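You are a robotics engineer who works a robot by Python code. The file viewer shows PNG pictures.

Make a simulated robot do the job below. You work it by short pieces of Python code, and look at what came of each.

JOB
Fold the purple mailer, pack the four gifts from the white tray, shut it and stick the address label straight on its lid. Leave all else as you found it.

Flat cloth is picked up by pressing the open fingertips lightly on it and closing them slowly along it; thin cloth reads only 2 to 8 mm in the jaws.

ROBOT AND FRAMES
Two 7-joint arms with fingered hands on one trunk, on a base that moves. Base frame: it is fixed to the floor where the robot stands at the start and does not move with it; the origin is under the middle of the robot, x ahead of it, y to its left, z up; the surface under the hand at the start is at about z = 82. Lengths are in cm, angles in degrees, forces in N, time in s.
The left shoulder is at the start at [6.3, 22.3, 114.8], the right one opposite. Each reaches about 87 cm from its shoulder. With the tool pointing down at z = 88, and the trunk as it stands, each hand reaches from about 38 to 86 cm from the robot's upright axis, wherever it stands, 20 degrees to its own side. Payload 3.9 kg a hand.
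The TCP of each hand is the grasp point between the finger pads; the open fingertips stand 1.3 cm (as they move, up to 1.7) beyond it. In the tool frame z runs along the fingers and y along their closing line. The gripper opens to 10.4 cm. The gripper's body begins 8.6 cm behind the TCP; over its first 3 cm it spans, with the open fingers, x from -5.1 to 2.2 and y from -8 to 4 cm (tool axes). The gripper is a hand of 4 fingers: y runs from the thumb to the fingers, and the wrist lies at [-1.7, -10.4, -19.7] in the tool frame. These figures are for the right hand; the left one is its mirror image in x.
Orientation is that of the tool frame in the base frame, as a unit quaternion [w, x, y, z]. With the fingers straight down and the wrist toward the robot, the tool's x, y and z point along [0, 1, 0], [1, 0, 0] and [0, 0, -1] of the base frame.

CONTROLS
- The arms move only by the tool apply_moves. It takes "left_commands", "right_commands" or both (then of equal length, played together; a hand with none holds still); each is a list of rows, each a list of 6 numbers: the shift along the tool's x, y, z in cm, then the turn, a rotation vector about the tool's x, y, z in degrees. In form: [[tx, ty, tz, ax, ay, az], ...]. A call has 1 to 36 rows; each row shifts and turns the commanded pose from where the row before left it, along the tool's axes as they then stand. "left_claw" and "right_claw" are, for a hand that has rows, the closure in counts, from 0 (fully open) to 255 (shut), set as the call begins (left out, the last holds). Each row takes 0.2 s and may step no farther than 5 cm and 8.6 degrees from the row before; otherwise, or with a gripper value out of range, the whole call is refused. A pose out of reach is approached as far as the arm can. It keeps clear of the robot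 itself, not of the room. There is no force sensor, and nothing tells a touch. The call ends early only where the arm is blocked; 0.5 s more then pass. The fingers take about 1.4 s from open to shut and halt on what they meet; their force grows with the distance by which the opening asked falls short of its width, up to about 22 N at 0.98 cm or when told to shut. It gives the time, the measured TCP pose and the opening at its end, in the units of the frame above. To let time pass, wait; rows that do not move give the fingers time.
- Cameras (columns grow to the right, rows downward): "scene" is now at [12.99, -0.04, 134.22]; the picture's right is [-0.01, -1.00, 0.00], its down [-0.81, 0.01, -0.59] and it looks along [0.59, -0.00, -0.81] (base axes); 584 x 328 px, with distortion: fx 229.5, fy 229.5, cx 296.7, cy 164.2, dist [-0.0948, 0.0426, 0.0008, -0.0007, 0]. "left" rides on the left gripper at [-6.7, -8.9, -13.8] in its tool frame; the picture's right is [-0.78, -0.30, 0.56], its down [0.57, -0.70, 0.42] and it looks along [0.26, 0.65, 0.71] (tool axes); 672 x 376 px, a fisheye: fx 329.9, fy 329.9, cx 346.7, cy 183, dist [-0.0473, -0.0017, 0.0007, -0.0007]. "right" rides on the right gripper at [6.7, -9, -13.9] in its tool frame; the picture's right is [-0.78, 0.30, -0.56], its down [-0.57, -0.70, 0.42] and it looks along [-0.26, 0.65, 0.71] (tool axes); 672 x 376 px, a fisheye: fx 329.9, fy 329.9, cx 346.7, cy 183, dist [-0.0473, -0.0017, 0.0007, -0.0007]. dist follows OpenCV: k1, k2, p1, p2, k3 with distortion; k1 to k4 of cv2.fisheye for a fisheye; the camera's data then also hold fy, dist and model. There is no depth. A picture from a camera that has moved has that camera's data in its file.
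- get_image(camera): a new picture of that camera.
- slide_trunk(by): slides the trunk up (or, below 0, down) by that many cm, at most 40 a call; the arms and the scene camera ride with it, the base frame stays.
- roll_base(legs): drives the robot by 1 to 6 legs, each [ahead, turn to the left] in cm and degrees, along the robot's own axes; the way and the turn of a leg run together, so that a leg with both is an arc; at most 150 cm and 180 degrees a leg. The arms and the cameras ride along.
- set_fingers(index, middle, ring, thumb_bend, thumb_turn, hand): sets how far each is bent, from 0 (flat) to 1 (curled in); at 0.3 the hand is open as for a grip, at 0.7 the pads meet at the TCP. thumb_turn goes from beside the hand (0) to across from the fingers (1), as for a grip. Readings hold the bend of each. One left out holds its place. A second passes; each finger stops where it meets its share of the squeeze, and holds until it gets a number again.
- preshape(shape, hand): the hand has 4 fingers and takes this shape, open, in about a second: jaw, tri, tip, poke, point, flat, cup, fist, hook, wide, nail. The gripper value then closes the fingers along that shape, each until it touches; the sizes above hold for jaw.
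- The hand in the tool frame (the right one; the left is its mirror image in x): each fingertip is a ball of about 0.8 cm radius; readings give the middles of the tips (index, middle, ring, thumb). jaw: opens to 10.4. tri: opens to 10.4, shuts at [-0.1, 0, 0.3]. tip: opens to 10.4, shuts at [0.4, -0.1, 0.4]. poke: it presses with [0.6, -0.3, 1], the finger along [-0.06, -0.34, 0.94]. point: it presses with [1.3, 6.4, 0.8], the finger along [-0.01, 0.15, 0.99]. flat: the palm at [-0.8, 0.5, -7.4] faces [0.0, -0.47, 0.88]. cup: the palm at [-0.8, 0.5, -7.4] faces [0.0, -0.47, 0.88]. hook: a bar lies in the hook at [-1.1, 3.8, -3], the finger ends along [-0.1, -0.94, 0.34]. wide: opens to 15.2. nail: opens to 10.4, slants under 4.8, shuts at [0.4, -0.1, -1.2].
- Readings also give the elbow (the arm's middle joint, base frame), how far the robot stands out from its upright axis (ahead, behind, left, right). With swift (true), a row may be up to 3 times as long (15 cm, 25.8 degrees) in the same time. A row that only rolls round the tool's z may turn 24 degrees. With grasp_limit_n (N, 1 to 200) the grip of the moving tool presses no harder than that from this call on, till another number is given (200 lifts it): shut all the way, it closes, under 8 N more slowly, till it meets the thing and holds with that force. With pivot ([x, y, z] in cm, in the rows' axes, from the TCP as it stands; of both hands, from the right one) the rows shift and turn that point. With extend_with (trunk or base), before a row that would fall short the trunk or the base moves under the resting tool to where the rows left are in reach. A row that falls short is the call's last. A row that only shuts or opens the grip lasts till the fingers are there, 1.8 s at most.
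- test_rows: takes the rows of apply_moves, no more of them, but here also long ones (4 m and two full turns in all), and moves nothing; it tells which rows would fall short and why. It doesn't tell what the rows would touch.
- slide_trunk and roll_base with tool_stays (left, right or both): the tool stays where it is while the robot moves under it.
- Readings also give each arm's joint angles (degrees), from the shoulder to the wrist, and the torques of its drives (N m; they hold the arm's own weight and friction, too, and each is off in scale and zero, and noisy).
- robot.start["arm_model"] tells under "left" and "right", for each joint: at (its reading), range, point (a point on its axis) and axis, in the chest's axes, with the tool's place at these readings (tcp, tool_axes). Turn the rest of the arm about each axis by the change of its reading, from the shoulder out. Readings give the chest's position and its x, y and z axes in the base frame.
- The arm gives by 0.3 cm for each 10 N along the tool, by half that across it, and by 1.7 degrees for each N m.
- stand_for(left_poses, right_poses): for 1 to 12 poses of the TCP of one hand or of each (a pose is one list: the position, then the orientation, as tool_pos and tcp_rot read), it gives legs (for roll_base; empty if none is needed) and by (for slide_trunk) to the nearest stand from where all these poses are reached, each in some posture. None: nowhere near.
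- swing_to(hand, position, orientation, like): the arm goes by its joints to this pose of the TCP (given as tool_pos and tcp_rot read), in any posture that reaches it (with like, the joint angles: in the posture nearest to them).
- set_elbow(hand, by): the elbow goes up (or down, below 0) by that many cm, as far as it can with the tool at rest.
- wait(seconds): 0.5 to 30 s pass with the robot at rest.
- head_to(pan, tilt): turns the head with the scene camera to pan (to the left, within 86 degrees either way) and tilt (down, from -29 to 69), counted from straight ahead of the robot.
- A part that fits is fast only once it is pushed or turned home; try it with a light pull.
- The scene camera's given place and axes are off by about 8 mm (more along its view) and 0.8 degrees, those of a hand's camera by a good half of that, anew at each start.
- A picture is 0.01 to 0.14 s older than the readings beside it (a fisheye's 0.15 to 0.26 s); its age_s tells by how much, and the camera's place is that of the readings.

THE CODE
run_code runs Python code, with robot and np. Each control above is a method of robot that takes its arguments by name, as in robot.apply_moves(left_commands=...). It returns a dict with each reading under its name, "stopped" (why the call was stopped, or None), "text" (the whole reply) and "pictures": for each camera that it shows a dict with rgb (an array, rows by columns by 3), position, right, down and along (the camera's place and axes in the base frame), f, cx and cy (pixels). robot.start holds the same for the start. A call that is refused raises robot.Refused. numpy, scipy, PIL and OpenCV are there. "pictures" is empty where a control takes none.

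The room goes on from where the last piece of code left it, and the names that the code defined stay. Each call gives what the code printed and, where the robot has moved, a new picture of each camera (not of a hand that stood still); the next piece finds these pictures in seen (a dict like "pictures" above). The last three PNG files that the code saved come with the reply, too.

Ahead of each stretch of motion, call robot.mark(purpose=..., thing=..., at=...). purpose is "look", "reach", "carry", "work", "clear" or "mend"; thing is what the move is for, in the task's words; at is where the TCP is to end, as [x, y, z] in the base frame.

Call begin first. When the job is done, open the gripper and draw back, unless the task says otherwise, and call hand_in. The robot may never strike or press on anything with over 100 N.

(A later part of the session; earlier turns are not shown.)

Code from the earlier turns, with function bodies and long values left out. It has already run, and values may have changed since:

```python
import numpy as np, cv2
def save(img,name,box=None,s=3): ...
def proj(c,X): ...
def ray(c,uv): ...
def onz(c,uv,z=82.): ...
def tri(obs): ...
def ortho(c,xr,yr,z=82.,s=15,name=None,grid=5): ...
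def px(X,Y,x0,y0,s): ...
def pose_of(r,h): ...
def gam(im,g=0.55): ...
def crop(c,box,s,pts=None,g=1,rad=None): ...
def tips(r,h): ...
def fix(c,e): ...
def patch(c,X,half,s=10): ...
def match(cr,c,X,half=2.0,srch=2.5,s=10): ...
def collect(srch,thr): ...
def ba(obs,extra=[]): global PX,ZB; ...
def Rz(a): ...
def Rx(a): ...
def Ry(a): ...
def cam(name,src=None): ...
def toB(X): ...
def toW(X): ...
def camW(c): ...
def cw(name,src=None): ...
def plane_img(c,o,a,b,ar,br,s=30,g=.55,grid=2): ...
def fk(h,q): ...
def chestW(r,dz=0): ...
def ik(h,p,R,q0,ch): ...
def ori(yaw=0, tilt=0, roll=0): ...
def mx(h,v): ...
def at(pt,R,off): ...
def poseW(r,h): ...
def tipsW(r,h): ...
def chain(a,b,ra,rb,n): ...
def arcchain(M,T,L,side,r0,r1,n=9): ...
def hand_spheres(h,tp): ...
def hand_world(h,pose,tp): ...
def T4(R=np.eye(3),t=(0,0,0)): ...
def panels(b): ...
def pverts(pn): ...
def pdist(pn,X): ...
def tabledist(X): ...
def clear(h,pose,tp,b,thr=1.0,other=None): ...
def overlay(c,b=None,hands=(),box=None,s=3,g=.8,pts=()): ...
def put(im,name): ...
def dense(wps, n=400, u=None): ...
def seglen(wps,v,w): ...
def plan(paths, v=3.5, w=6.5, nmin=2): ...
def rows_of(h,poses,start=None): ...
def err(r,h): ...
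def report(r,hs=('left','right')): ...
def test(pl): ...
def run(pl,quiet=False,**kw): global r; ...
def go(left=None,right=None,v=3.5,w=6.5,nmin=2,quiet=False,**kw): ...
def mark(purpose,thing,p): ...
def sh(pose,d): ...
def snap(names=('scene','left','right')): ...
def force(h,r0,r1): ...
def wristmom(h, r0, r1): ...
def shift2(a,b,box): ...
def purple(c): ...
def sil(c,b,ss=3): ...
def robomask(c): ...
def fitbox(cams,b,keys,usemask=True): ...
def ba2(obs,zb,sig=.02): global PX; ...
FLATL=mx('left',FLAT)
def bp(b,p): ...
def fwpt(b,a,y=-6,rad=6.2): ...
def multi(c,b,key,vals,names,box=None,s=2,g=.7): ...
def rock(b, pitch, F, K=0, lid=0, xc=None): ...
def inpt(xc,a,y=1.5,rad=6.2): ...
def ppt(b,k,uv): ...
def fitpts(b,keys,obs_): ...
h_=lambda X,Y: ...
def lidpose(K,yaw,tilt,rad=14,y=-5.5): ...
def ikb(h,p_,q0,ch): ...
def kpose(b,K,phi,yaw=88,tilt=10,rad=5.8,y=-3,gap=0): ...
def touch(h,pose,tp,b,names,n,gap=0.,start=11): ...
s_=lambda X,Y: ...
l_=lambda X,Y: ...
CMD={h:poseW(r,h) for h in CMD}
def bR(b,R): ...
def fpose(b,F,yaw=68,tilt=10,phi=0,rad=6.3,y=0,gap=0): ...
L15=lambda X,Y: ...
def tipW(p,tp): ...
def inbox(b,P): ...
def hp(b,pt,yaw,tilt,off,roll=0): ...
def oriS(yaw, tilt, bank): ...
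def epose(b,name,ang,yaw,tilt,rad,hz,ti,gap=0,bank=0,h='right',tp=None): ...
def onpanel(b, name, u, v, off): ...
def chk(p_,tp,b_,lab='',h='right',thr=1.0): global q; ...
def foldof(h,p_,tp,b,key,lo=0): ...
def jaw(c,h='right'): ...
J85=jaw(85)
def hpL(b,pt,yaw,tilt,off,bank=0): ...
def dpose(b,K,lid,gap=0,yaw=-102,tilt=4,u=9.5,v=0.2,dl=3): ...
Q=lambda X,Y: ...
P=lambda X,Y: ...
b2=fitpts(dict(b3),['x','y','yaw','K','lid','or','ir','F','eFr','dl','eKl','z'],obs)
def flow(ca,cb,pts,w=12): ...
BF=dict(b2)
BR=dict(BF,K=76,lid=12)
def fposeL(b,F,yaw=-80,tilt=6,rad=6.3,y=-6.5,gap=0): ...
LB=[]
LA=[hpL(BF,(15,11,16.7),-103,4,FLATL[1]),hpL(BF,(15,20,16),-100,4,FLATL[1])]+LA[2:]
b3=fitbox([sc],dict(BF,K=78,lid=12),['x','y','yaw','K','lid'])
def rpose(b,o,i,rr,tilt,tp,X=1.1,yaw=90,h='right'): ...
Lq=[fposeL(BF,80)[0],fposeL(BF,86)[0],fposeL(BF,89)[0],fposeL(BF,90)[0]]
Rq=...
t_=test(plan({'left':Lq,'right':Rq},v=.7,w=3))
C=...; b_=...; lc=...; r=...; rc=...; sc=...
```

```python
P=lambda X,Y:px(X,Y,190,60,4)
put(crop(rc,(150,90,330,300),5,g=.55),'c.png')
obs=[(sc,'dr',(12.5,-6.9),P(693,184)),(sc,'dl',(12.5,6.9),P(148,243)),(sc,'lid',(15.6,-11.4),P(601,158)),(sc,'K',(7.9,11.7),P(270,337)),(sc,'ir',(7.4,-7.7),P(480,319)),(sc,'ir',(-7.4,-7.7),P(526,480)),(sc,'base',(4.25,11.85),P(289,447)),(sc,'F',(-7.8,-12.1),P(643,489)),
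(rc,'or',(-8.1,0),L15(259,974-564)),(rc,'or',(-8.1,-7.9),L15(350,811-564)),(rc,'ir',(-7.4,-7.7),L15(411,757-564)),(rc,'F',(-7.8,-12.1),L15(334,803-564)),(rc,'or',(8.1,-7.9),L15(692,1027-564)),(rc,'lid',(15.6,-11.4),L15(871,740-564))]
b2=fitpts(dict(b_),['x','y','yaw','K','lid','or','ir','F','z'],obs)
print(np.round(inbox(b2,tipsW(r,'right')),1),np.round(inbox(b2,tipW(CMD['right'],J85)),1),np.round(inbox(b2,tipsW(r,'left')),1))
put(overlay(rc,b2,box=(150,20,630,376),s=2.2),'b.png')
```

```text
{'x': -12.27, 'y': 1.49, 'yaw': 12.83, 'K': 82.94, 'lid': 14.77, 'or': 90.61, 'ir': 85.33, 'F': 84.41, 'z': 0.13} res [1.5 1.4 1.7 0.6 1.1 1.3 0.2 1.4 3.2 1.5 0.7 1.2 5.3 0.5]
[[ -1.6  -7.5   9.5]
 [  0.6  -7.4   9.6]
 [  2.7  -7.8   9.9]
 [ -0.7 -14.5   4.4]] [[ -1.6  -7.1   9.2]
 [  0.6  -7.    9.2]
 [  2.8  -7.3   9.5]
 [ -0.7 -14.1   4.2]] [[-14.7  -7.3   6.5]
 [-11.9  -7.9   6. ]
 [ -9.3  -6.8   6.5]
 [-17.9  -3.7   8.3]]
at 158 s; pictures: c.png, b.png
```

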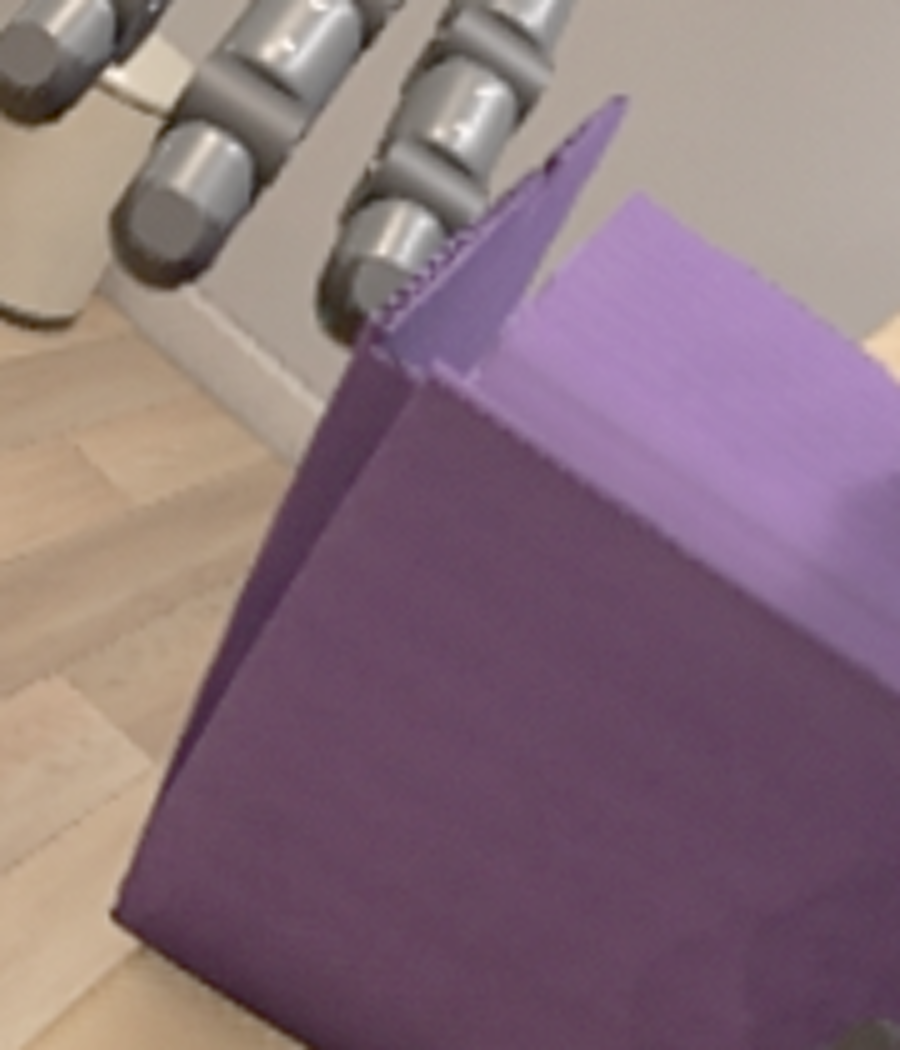

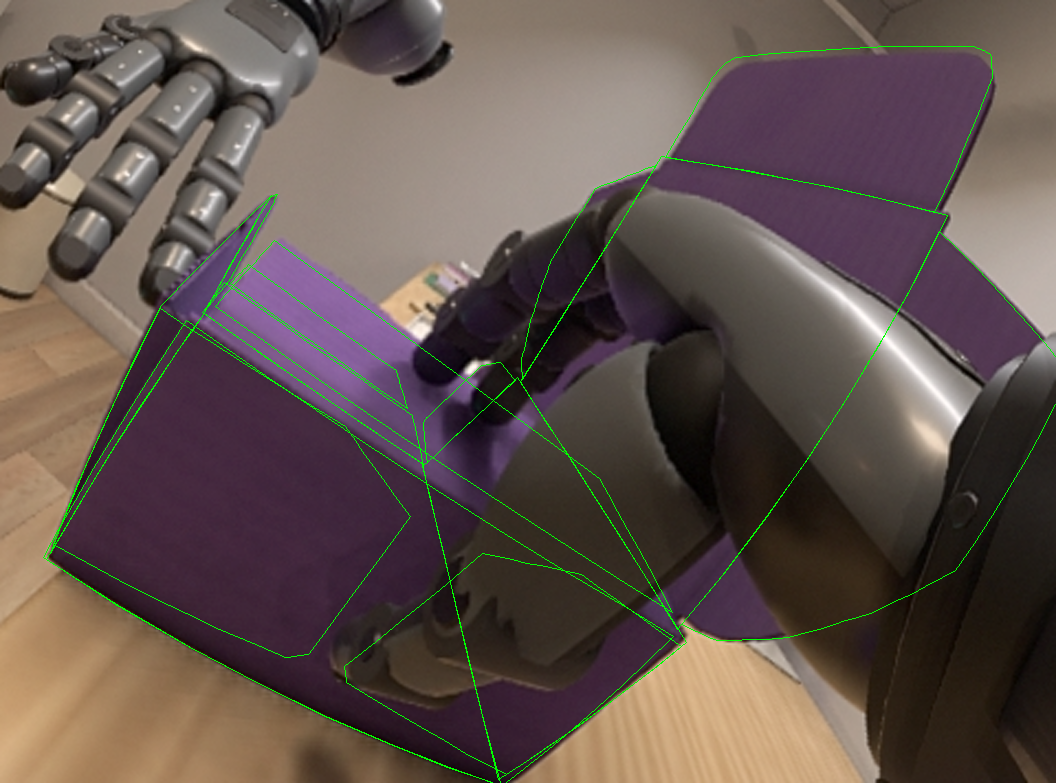

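```python
BF=dict(b2);BF.pop('z')
J120=jaw(120)
Rq=[hp(BF,(-0.9,)+th,90,tilt,J120[3]) for tilt,th in [(36,(-13.4,5.0)),(26,(-13.1,4.8)),(15,(-13.05,4.6))]]
Lq=[fposeL(BF,F_)[0] for F_ in (86,87.5,88.5)]
q=r['right_joint angles']
for p_ in Rq: chk(p_,J120,dict(BF,ir=115),thr=.3)
t_=test(plan({'left':Lq,'right':Rq},v=.7,w=3))
if 'every row' in t_['text']:
    r0=r;r=go(left=Lq,right=Rq,v=.7,w=3,right_claw=120)
    C=snap();sc,lc,rc=C['scene'],C['left'],C['right']
    b_=dict(BF,F=87,ir=115,**{'or':90})
    print(np.round(inbox(BF,tipsW(r,'right')),1),np.round(inbox(BF,tipsW(r,'left')),1))
    put(np.vstack([overlay(sc,b_,box=(190,60,440,220),s=4),crop(sc,(190,60,440,220),4,g=.7)]),'a.png')
    put(np.vstack([crop(rc,(0,0,672,376),1.5,g=.6),overlay(rc,b_,s=1.5)]),'b.png')
```

```text
[[-1.9, -7.4, 9.1], [0.2, -7.4, 9.1], [2.4, -7.6, 9.4], [-0.9, -13.4, 5.0]] [24, 37, -16, 85, 114, -86, -80] 0.0 ['or-thumbtip 0.2']
 [[-1.9, -6.5, 7.8], [0.2, -6.4, 7.8], [2.4, -6.6, 8.2], [-0.9, -13.1, 4.8]] [26, 42, -23, 92, 109, -80, -75] 0.0 ['or-thumbtip -0.1']
 [[-1.9, -6.0, 6.3], [0.2, -5.9, 6.3], [2.4, -6.0, 6.7], [-0.9, -13.0, 4.6]] [29, 46, -31, 97, 102, -75, -67] 0.0 ['eFr-thumbtip 0.3', 'or-thumbtip -0.1', 'ir-middletip -0.2']
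9 rows: every row is in reach
left fingertips at the last pose, as now bent (base frame): [[26.0, -42.2, 88.4], [28.9, -42.6, 88.0], [31.4, -41.2, 88.6], [22.6, -38.7, 90.3]]
right fingertips at the last pose, as now bent (base frame): [[38.2, -39.7, 88.9], [40.4, -39.5, 88.9], [42.6, -39.5, 89.3], [39.7, -48.0, 86.8]]
left tcp [-26.89   0.1    3.01] err [-0.03 -0.15 -0.03] [-0.2 -0.1 -0.1] w 9.6 bend [0.01, 0.0, 0.01, 0.7, 0.0]
   tips [[-24.78, -8.96, 6.46], [-21.9, -8.88, 6.05], [-19.83, -6.91, 6.03], [-28.75, -6.21, 8.23]]
   q [11.8, 40.7, -40.7, 118.1, -126.3, 55.6, 157.5] tq [9.67, 4.05, 6.16, 5.96, 1.03, -0.98, 0.11] elb [-49.  41.  18.]
right tcp [-10.95  -8.13   6.04] err [ 0.06  0.   -0.12] [ 0.2 -0.1 -0.1] w 5.5 bend [0.49, 0.47, 0.52, 0.5, 1.0]
   tips [[-12.73, -4.88, 6.6], [-10.75, -4.16, 6.61], [-8.46, -4.59, 6.8], [-10.2, -11.28, 4.86]]
   q [23.2, 33.7, -18.4, 97.3, 89.5, -86.8, -66.4] tq [12.59, 5.82, 7.04, 5.73, 0.26, 0.3, 0.08] elb [-39. -35.  19.]
[[ -1.9  -6.1   6.6]
 [  0.2  -5.9   6.6]
 [  2.4  -6.8   6.8]
 [ -0.8 -12.9   4.9]] [[-14.5  -7.4   6.5]
 [-11.7  -8.    6. ]
 [ -9.2  -6.5   6. ]
 [-17.8  -3.9   8.2]]
at 160 s; pictures: scene, right, a.png, b.png
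```

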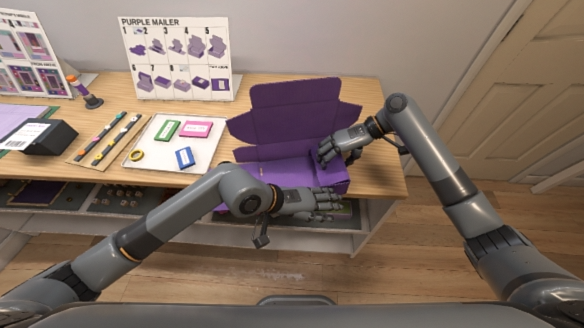

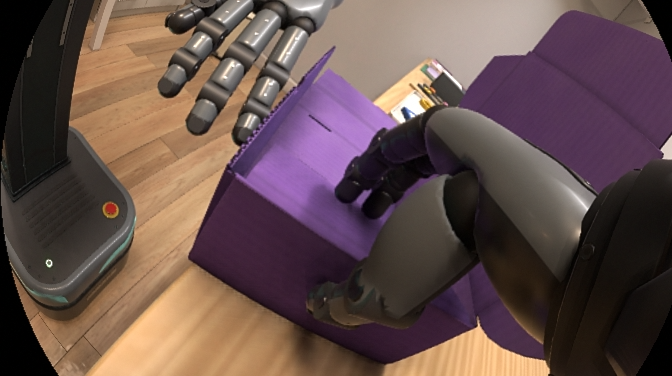

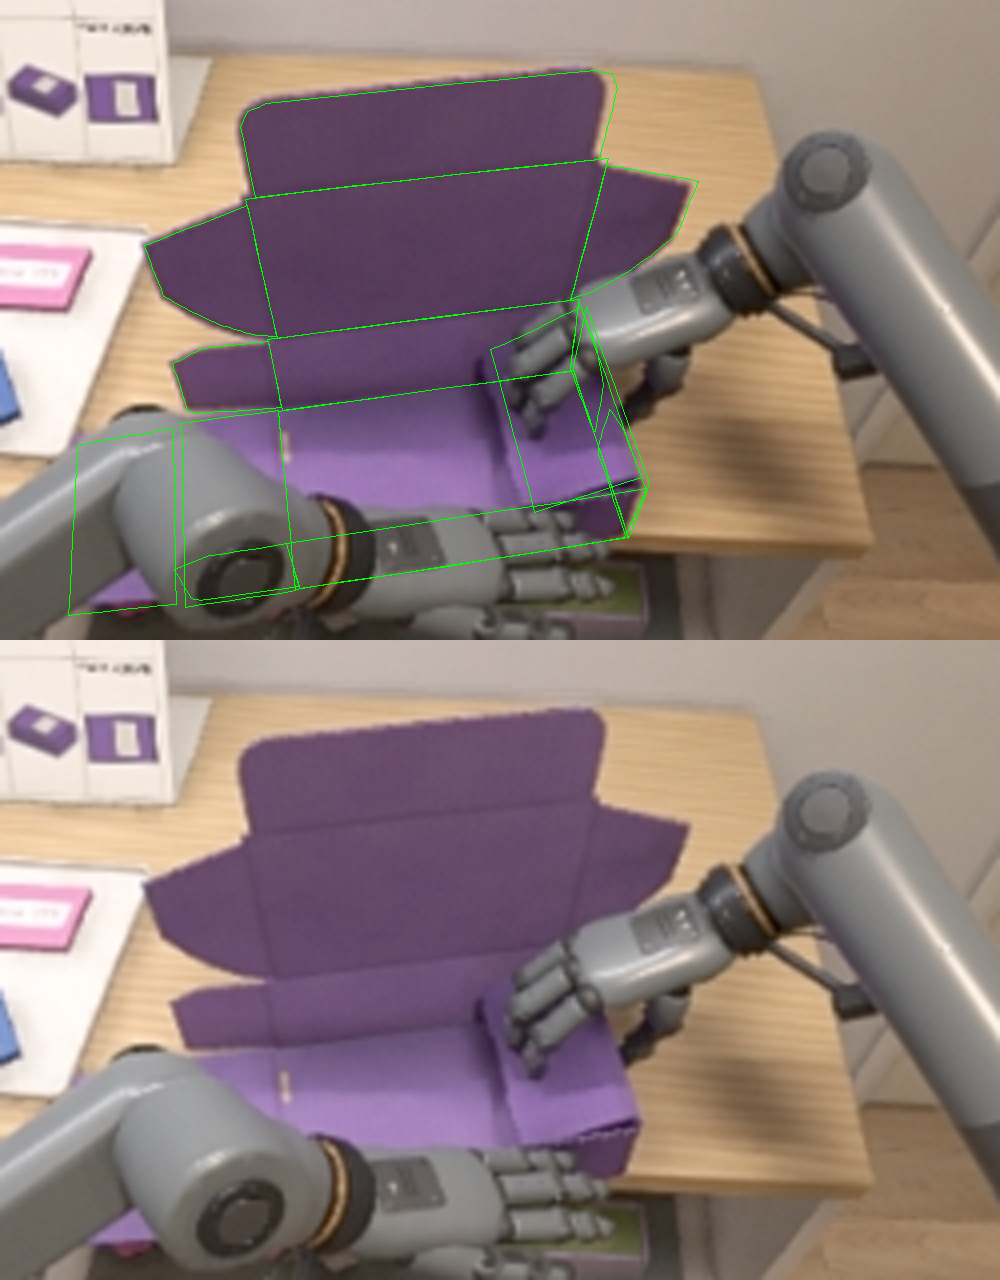

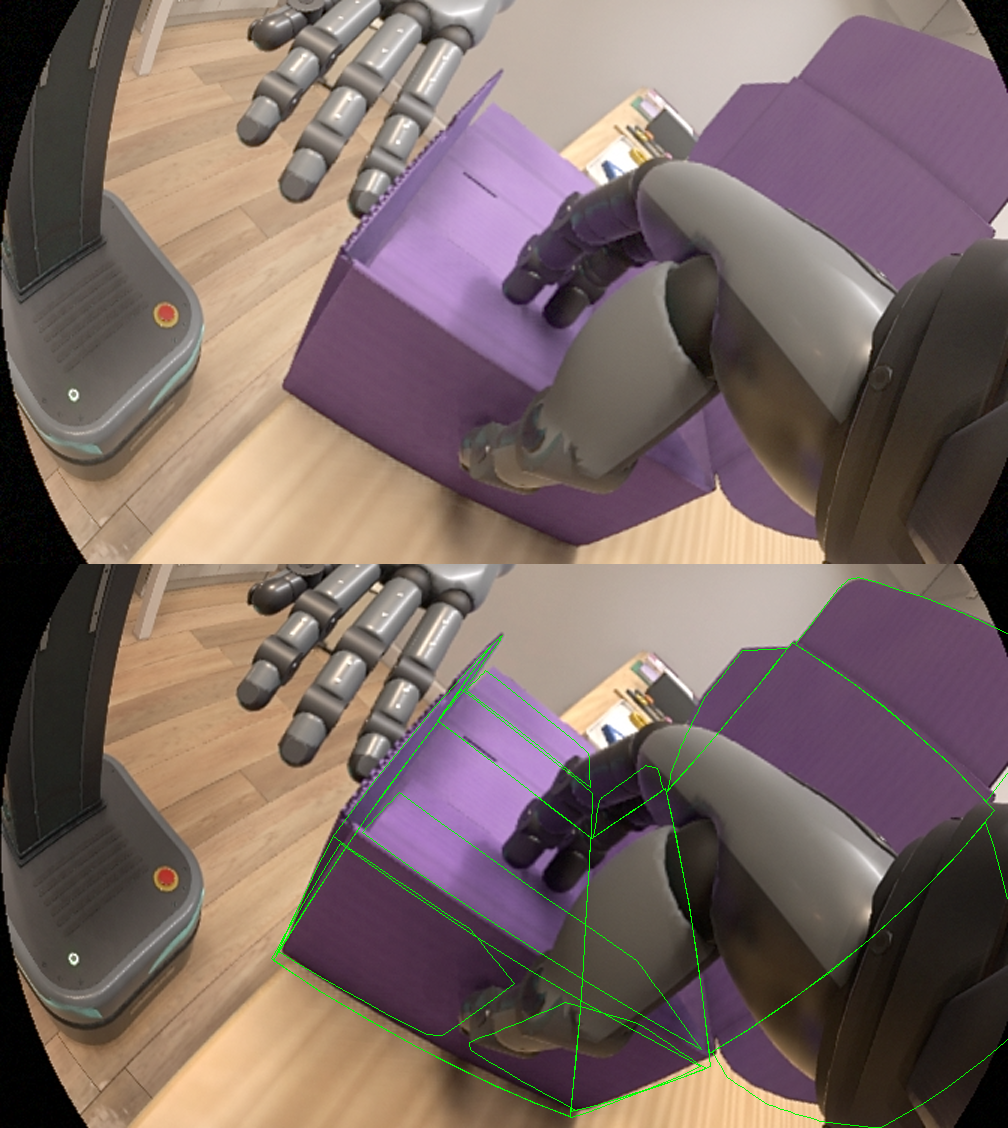

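```python
print(np.round(inbox(BF,CMD['right'][0]),2))
Rq=[hp(BF,(-0.8,)+p_,90,tilt,[0,0,0]) for tilt,p_ in [(9,(-10.6,5.1)),(4,(-11.5,4.3)),(0,(-12.1,3.7))]]
pl=plan({'right':Rq},v=4,w=8,nmin=1)
print({k:np.round(v,2).tolist() for k,v in pl.items()} if isinstance(pl,dict) else pl)
```

```text
[[-0.9  -9.66  6.16]]
Traceback (most recent call last):
  File "code106", line 4, in <module>
    print({k:np.round(v,2).tolist() for k,v in pl.items()} if isinstance(pl,dict) else pl)
             ~~~~~~~~^^^^^
ValueError: setting an array element with a sequence. The requested array has an inhomogeneous shape after 3 dimensions. The detected shape was (3, 2, 3) + inhomogeneous part.
at 160 s; pictures: none, as the robot has not moved
```

```python
for p_ in pl['right']: print(np.round(inbox(BF,p_[0]),2))
pl['right']=pl['right']+[pl['right'][-1]]*2
t_=test(pl)
```

```text
[[ -0.81 -10.43   5.27]]
[[ -0.8  -11.33   4.46]]
[[ -0.8 -12.1   3.7]]
5 rows: every row is in reach
right fingertips at the last pose, as now bent (base frame): [[38.5, -42.7, 85.3], [40.6, -42.4, 85.3], [42.8, -43.0, 85.7], [39.9, -49.6, 85.4]]
at 160 s; pictures: scene
```

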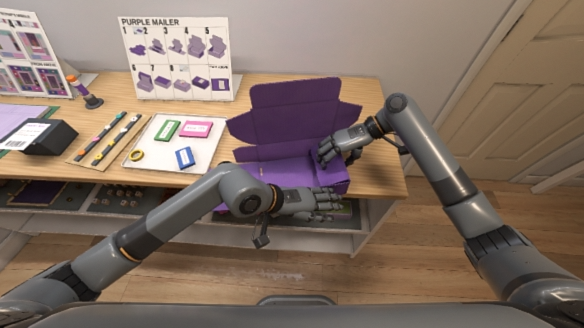

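```python
mark('work','right side wall of the purple mailer',Rq[-1][0])
r=run(pl,right_claw=255)
print(r['text'][:1500])
C=snap();sc,lc,rc=C['scene'],C['left'],C['right']
b_=dict(BF,F=86,ir=180,**{'or':90})
print(np.round(inbox(BF,tipsW(r,'right')),1),np.round(inbox(BF,tipsW(r,'left')),1))
put(np.vstack([overlay(sc,b_,box=(190,60,440,220),s=4),crop(sc,(190,60,440,220),4,g=.7)]),'a.png')
put(np.vstack([crop(rc,(0,0,672,376),1.5,g=.6),overlay(rc,b_,s=1.5)]),'b.png')
put(crop(sc,(300,130,380,210),12,g=.55),'c.png')
```

```text
right tcp [-10.42 -10.37   3.54] err [-0.06  0.11 -0.16] [-0.2  0.2 -0.1] w 2.79 bend [0.59, 0.59, 0.57, 0.62, 1.0]
   tips [[-11.77, -8.38, 3.06], [-9.9, -7.9, 3.31], [-7.93, -7.28, 3.51], [-10.08, -11.85, 3.46]]
   q [25.6, 36.4, -26.0, 99.2, 77.9, -86.8, -61.5] tq [14.18, 5.24, 8.77, 6.39, 0.2, 0.43, 0.11] elb [-38. -36.  20.]
clock: 162.1
left_tool_pos: [25.61, -32.92, 84.97]
left_tcp_rot: [0.054, 0.993, 0.109, 0.005]
left_gripper_width: 9.6
left_shape: flat
left_bend: [0.01, 0.0, 0.0, 0.7, 0.0]
left_fingertips: [[-1.55, 9.49, -2.44], [1.14, 10.48, -1.91], [3.92, 9.69, -2.42], [-4.15, 5.64, -4.64]]
left_joint angles: [11.8, 40.7, -40.7, 118.1, -126.4, 55.6, 157.7]
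left_joint torques: [9.25, 3.48, 5.62, 6.28, 1.19, -0.84, 0.08]
left_elbow: [10.57, 11.11, 100.39]
right_tool_pos: [39.74, -46.11, 85.59]
right_tcp_rot: [-0.002, -0.022, 1.0, -0.001]
right_gripper_width: 2.79
right_shape: jaw
right_bend: [0.59, 0.59, 0.57, 0.62, 1.0]
right_fingertips: [[0.88, 2.24, 0.48], [-1.05, 2.3, 0.22], [-3.11, 2.47, 0.01], [-0.01, -1.52, 0.08]]
right_joint angles: [25.6, 36.4, -26.0, 99.2, 77.9, -86.8, -61.5]
right_joint torques: [14.18, 5.24, 8.77, 6.39, 0.2, 0.43, 0.11]
right_elbow: [8.01, -65.98, 102.44]
right joints allow a turn about the tool's z of: [160.0, -140.0]
trunk travel left (down, up): [-68.0, 26.0]
robot x, y, heading: [-9.68, -26.31, -7.4]
stands out: [59.7, 23.9, 47.1, 45.2]
chest position: [-9.52, -26.29, 122.73]
chest axes: [[0.9922, -0.1243, -0.0001], [0.1243, 0.9922, 0.0001], [0.0001, -0.0001, 1.0]]
head pan, tilt: [0.1, 54.0]
[[ -1.7  -9.7   3.1]
 [  0.2  -9.7   3.3]
 [  2.3  -9.5   3.5]
 [ -0.8 -13.5   3.5]] [[-14.3  -7.4   6.4]
 [-11.5  -8.    6. ]
 [ -8.9  -6.7   6.4]
 [-17.5  -3.9   8.2]]
at 162 s; pictures: scene, right, a.png, b.png, c.png
```

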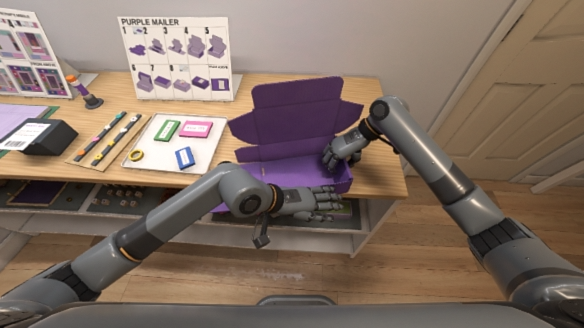

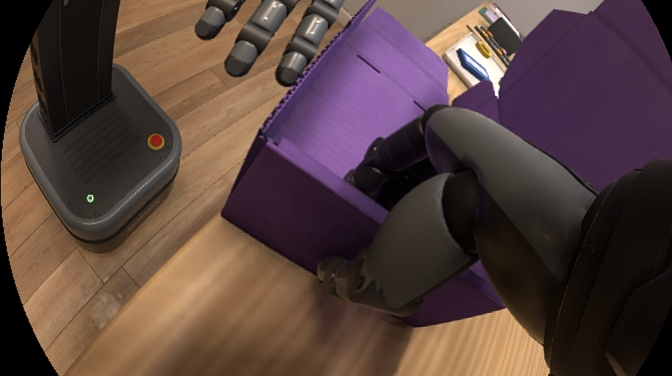

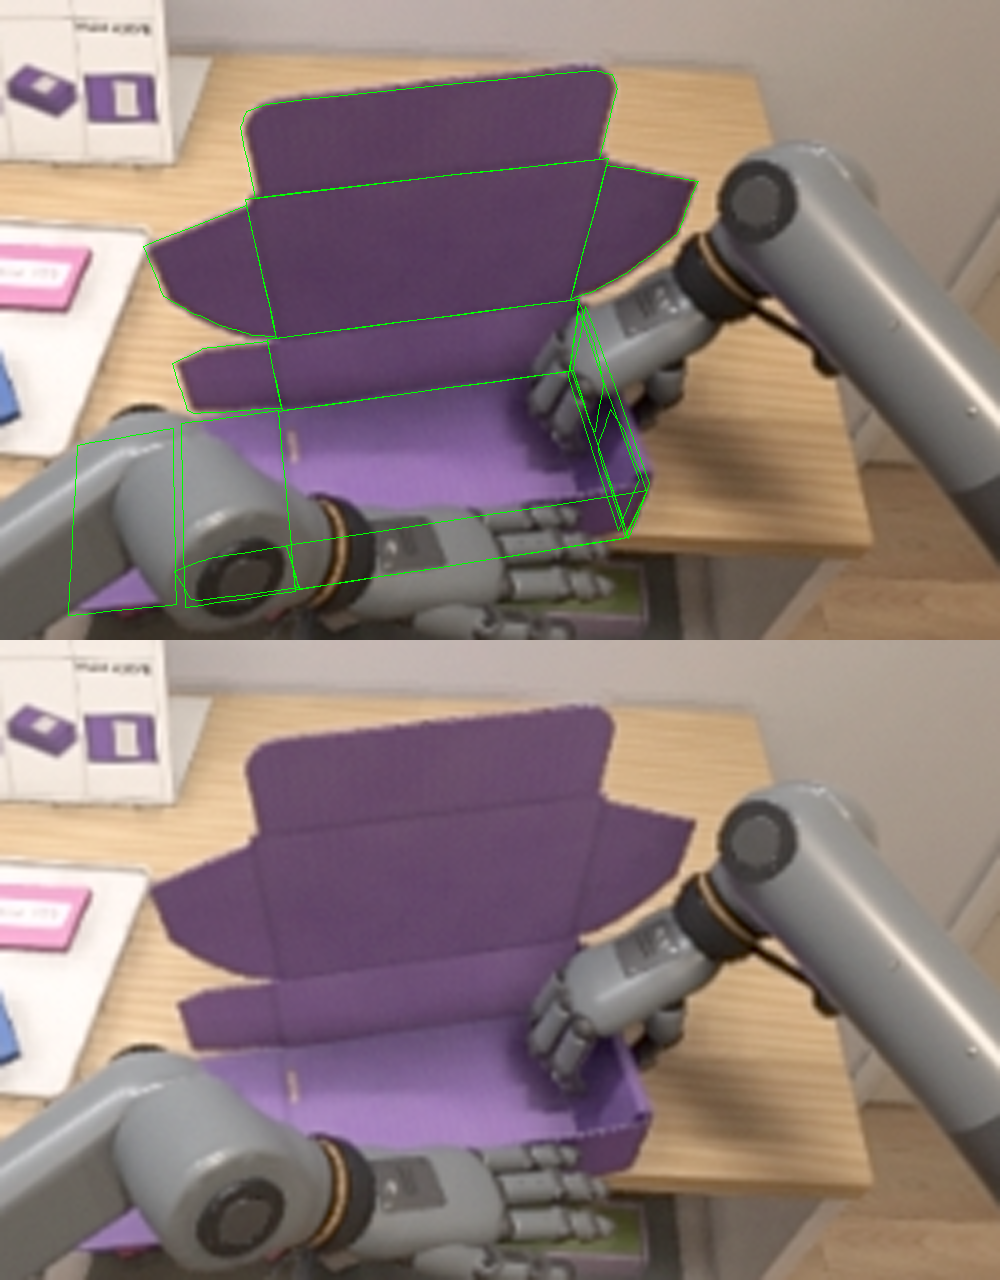

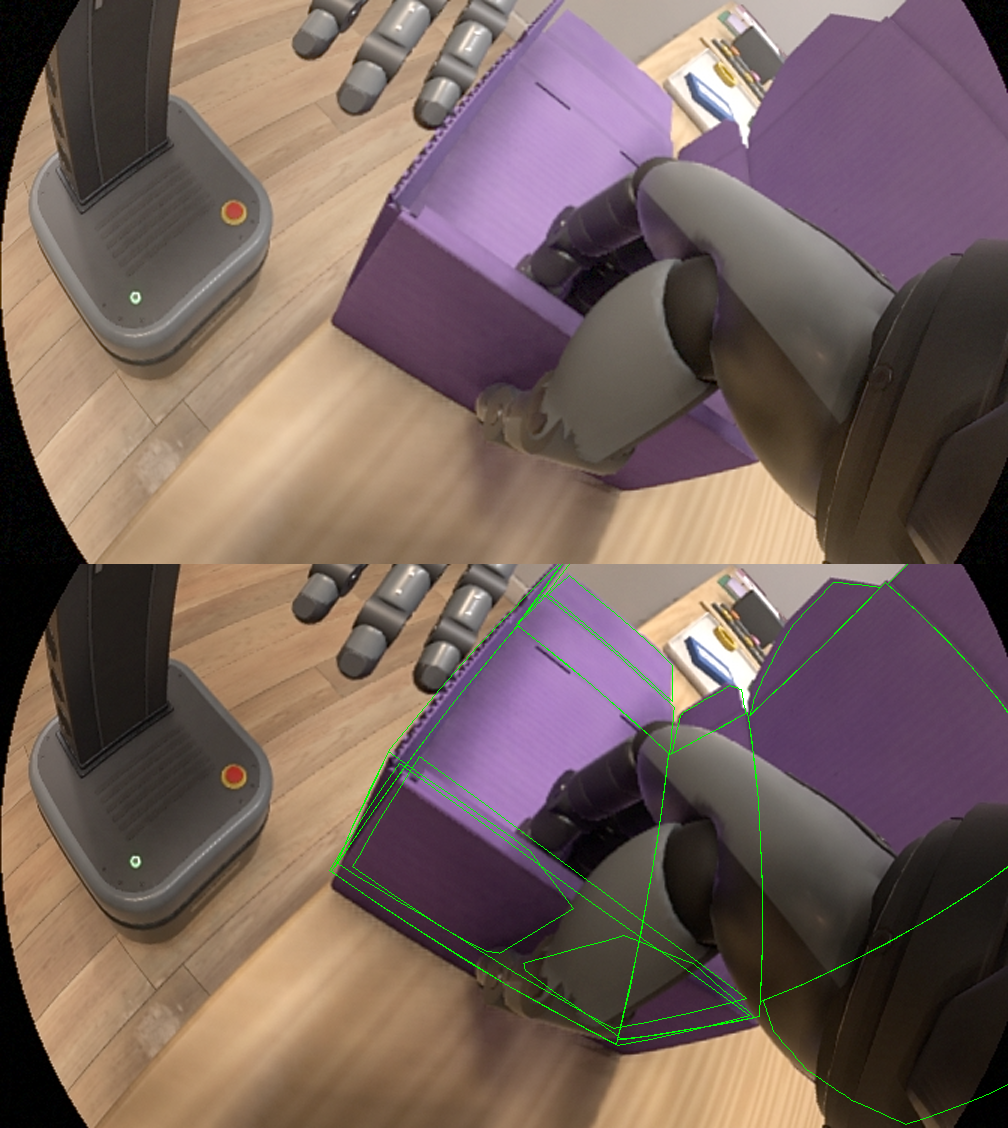

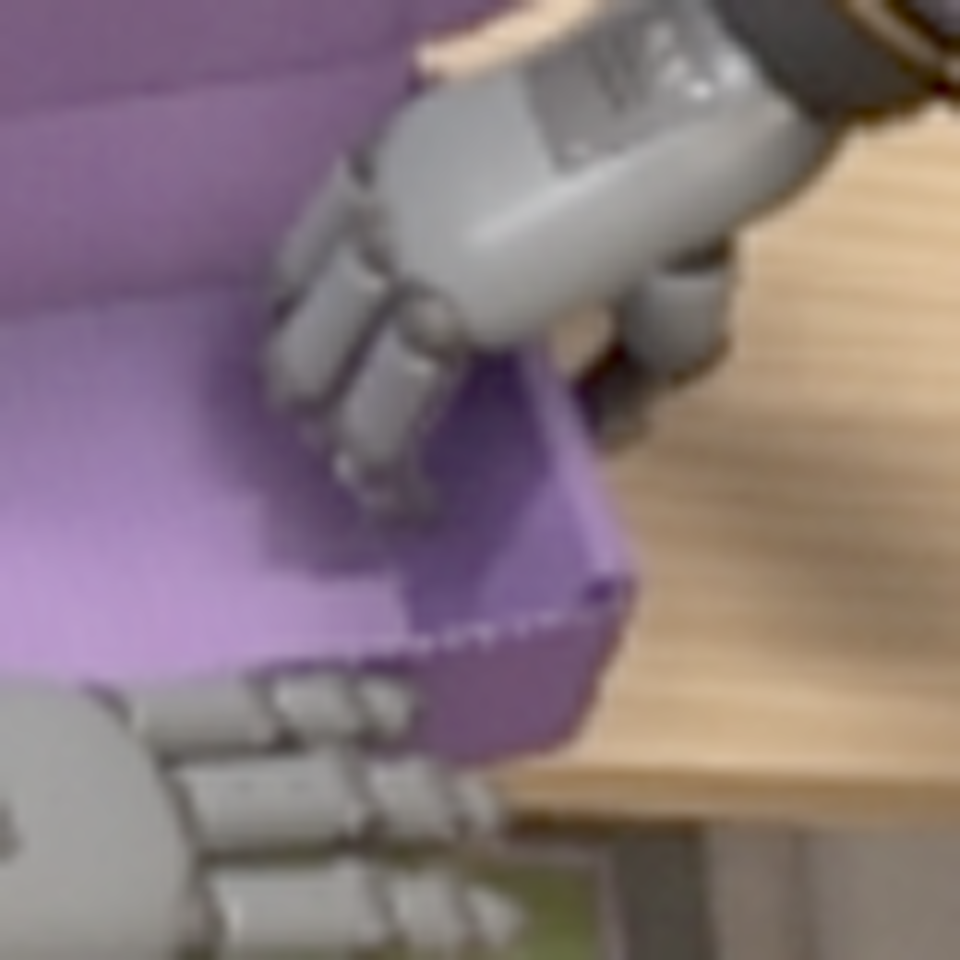

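```python
g_=robot.get_image(camera='right');print([ (k,g_[k]) for k in g_ if 'width' in k or 'fingertips' in k or k=='clock'])
C=snap();sc,lc,rc=C['scene'],C['left'],C['right']
put(crop(rc,(205,95,375,235),6.5,g=.5),'a.png')
put(crop(rc,(390,220,540,340),6.5,g=.5),'b.png')
put(crop(lc,(0,60,330,376),3.2,g=.55),'c.png')
```

```text
[]
at 162 s; pictures: a.png, b.png, c.png
```

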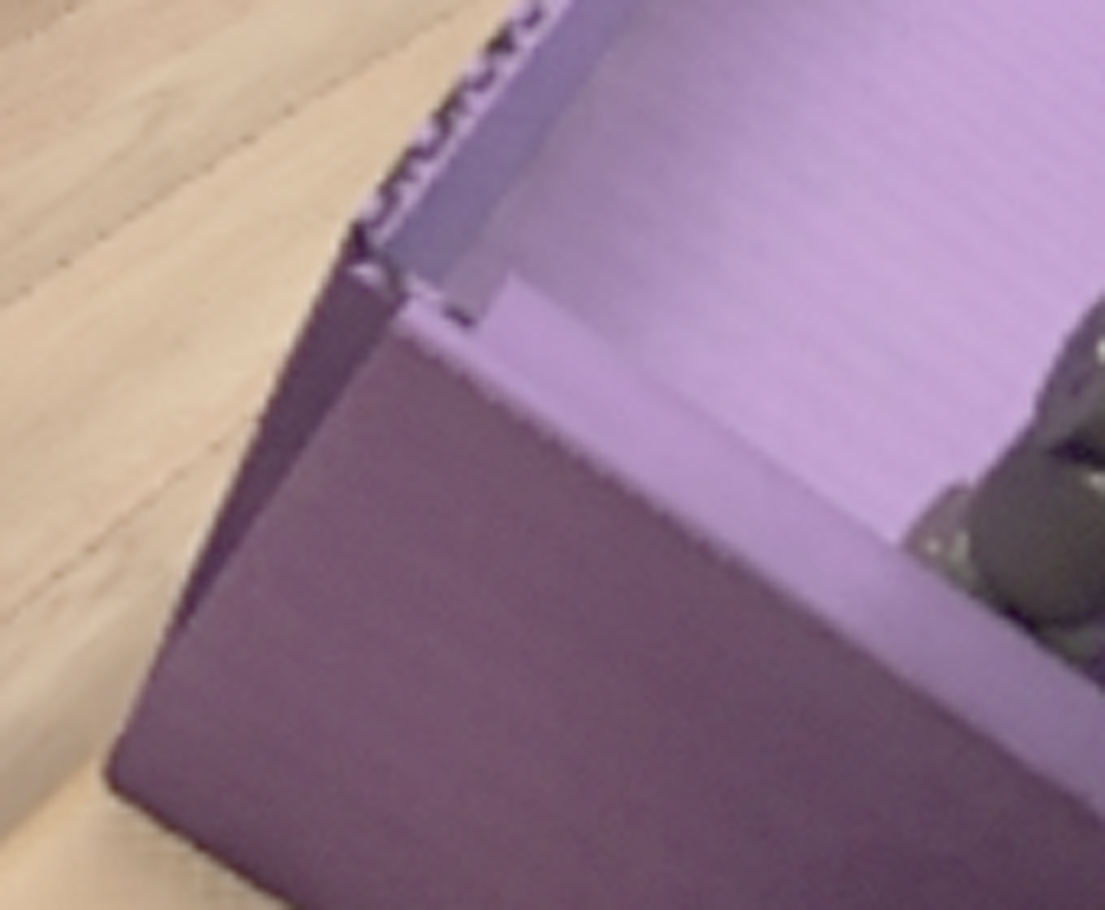

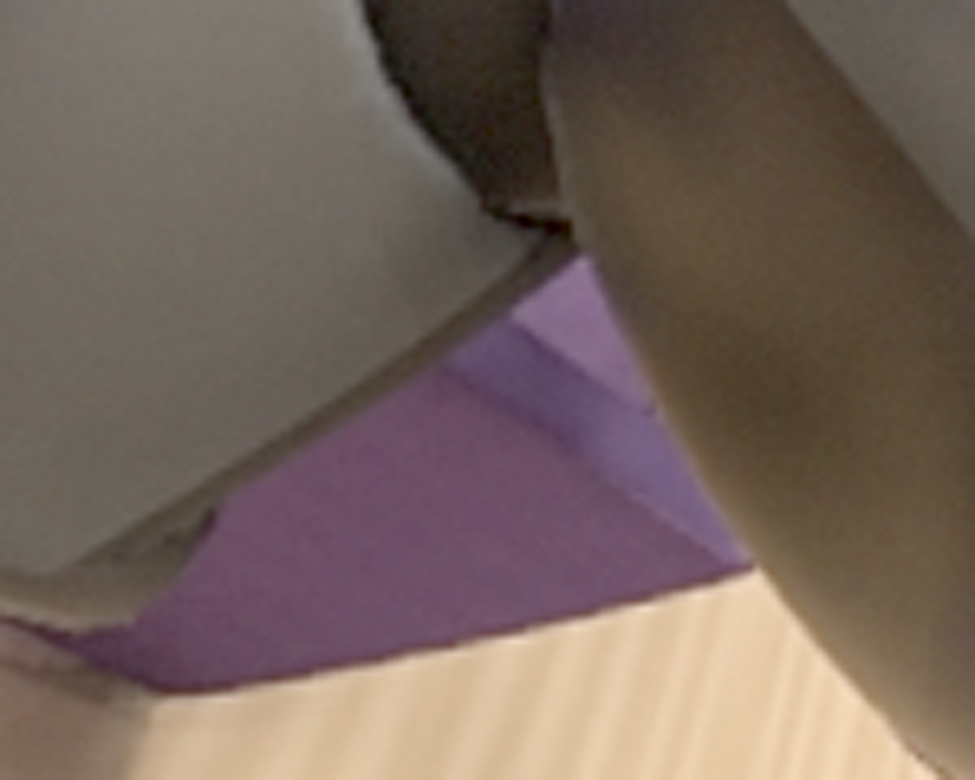

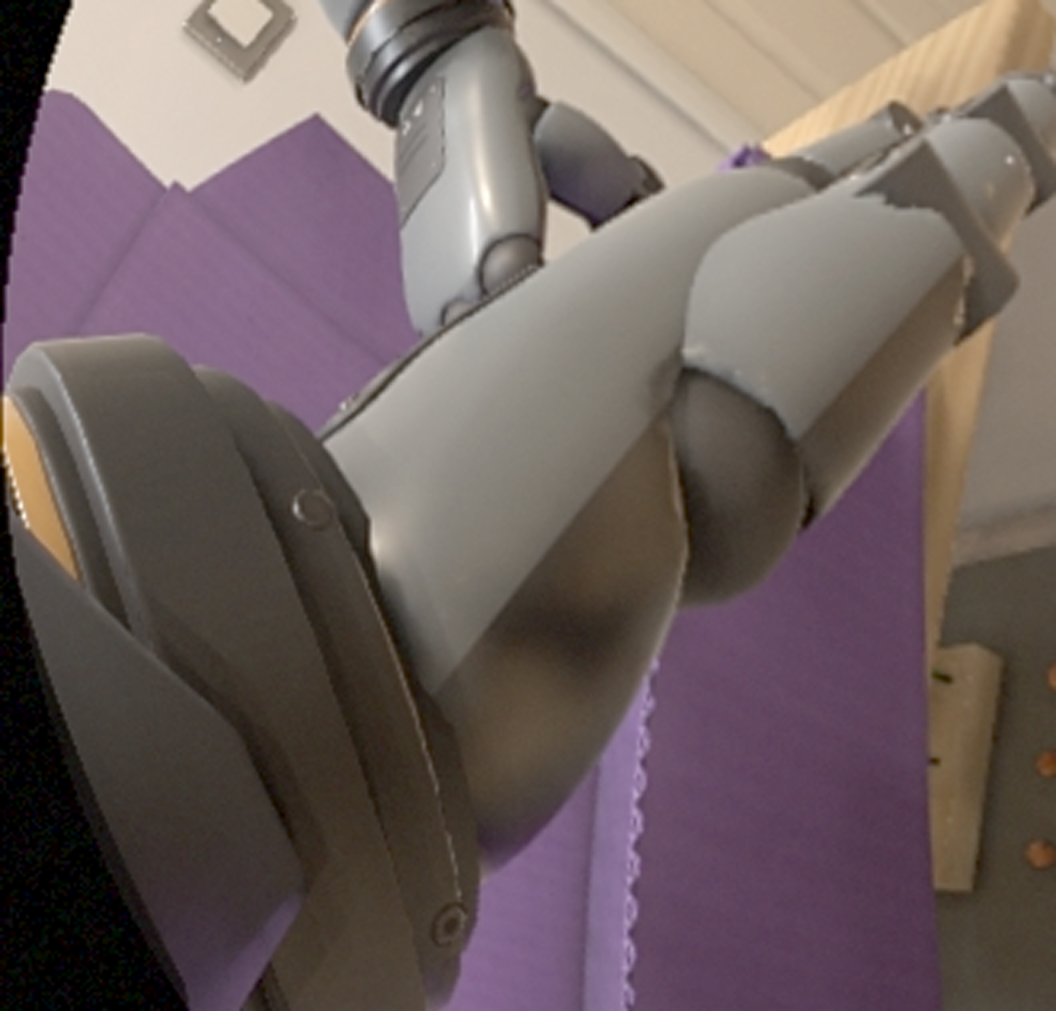

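```python
Rq=[hp(BF,(-0.7,-12.2,2.05),90,0,[0,0,0])]
Lq=[sh(CMD['left'],bR(BF,np.eye(3))@np.array([.6,0,0]))]
mark('work','right side wall of the purple mailer',Rq[-1][0])
pl=plan({'left':Lq,'right':Rq},v=.35,w=3)
r0=r;r=run(pl,right_claw=255)
print(force('right',r0,r),r['right_fingertips'])
C=snap();sc,lc,rc=C['scene'],C['left'],C['right']
print(np.round(inbox(BF,tipsW(r,'right')),1),np.round(inbox(BF,tipsW(r,'left')),1))
put(np.vstack([overlay(sc,b_,box=(190,60,440,220),s=4),crop(sc,(190,60,440,220),4,g=.7)]),'a.png')
put(np.vstack([crop(rc,(0,0,672,376),1.5,g=.6),overlay(rc,b_,s=1.5)]),'b.png')
put(crop(sc,(300,130,380,210),12,g=.55),'c.png')
```

```text
left tcp [-26.39   0.36   3.  ] err [-0.11 -0.02 -0.04] [-0.2 -0.1 -0.2] w 9.6 bend [0.01, 0.0, 0.02, 0.7, 0.0]
   tips [[-24.3, -8.7, 6.45], [-21.42, -8.63, 6.04], [-19.34, -6.66, 6.21], [-28.26, -5.95, 8.22]]
   q [12.2, 40.7, -40.5, 117.1, -125.5, 55.4, 156.7] tq [10.63, 3.12, 6.45, 6.04, 1.18, -1.14, 0.11] elb [-49.  40.  19.]
right tcp [-10.43 -10.43   3.35] err [-0.19  0.13  1.3 ] [ 0.3 -0.3  0. ] w 2.41 bend [0.62, 0.61, 0.61, 0.62, 1.0]
   tips [[-11.6, -8.78, 2.98], [-9.78, -8.26, 3.03], [-7.87, -7.81, 3.41], [-10.18, -11.78, 3.27]]
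   q [25.7, 36.1, -26.1, 98.0, 78.1, -86.1, -62.8] tq [4.67, 5.84, 1.4, -1.01, -1.5, 0.32, -0.42] elb [-38. -35.  20.]
[-4.3 -1.7 28.2] [[0.78, 1.87, 0.37], [-1.11, 1.97, 0.33], [-3.08, 1.99, -0.03], [0.06, -1.37, 0.07]]
[[ -1.6 -10.2   3. ]
 [  0.3 -10.1   3. ]
 [  2.2 -10.    3.4]
 [ -0.9 -13.4   3.3]] [[-14.   -7.3   6.5]
 [-11.2  -7.8   6. ]
 [ -8.7  -6.4   6.2]
 [-17.2  -3.7   8.2]]
at 164 s; pictures: scene, right, a.png, b.png, c.png
```

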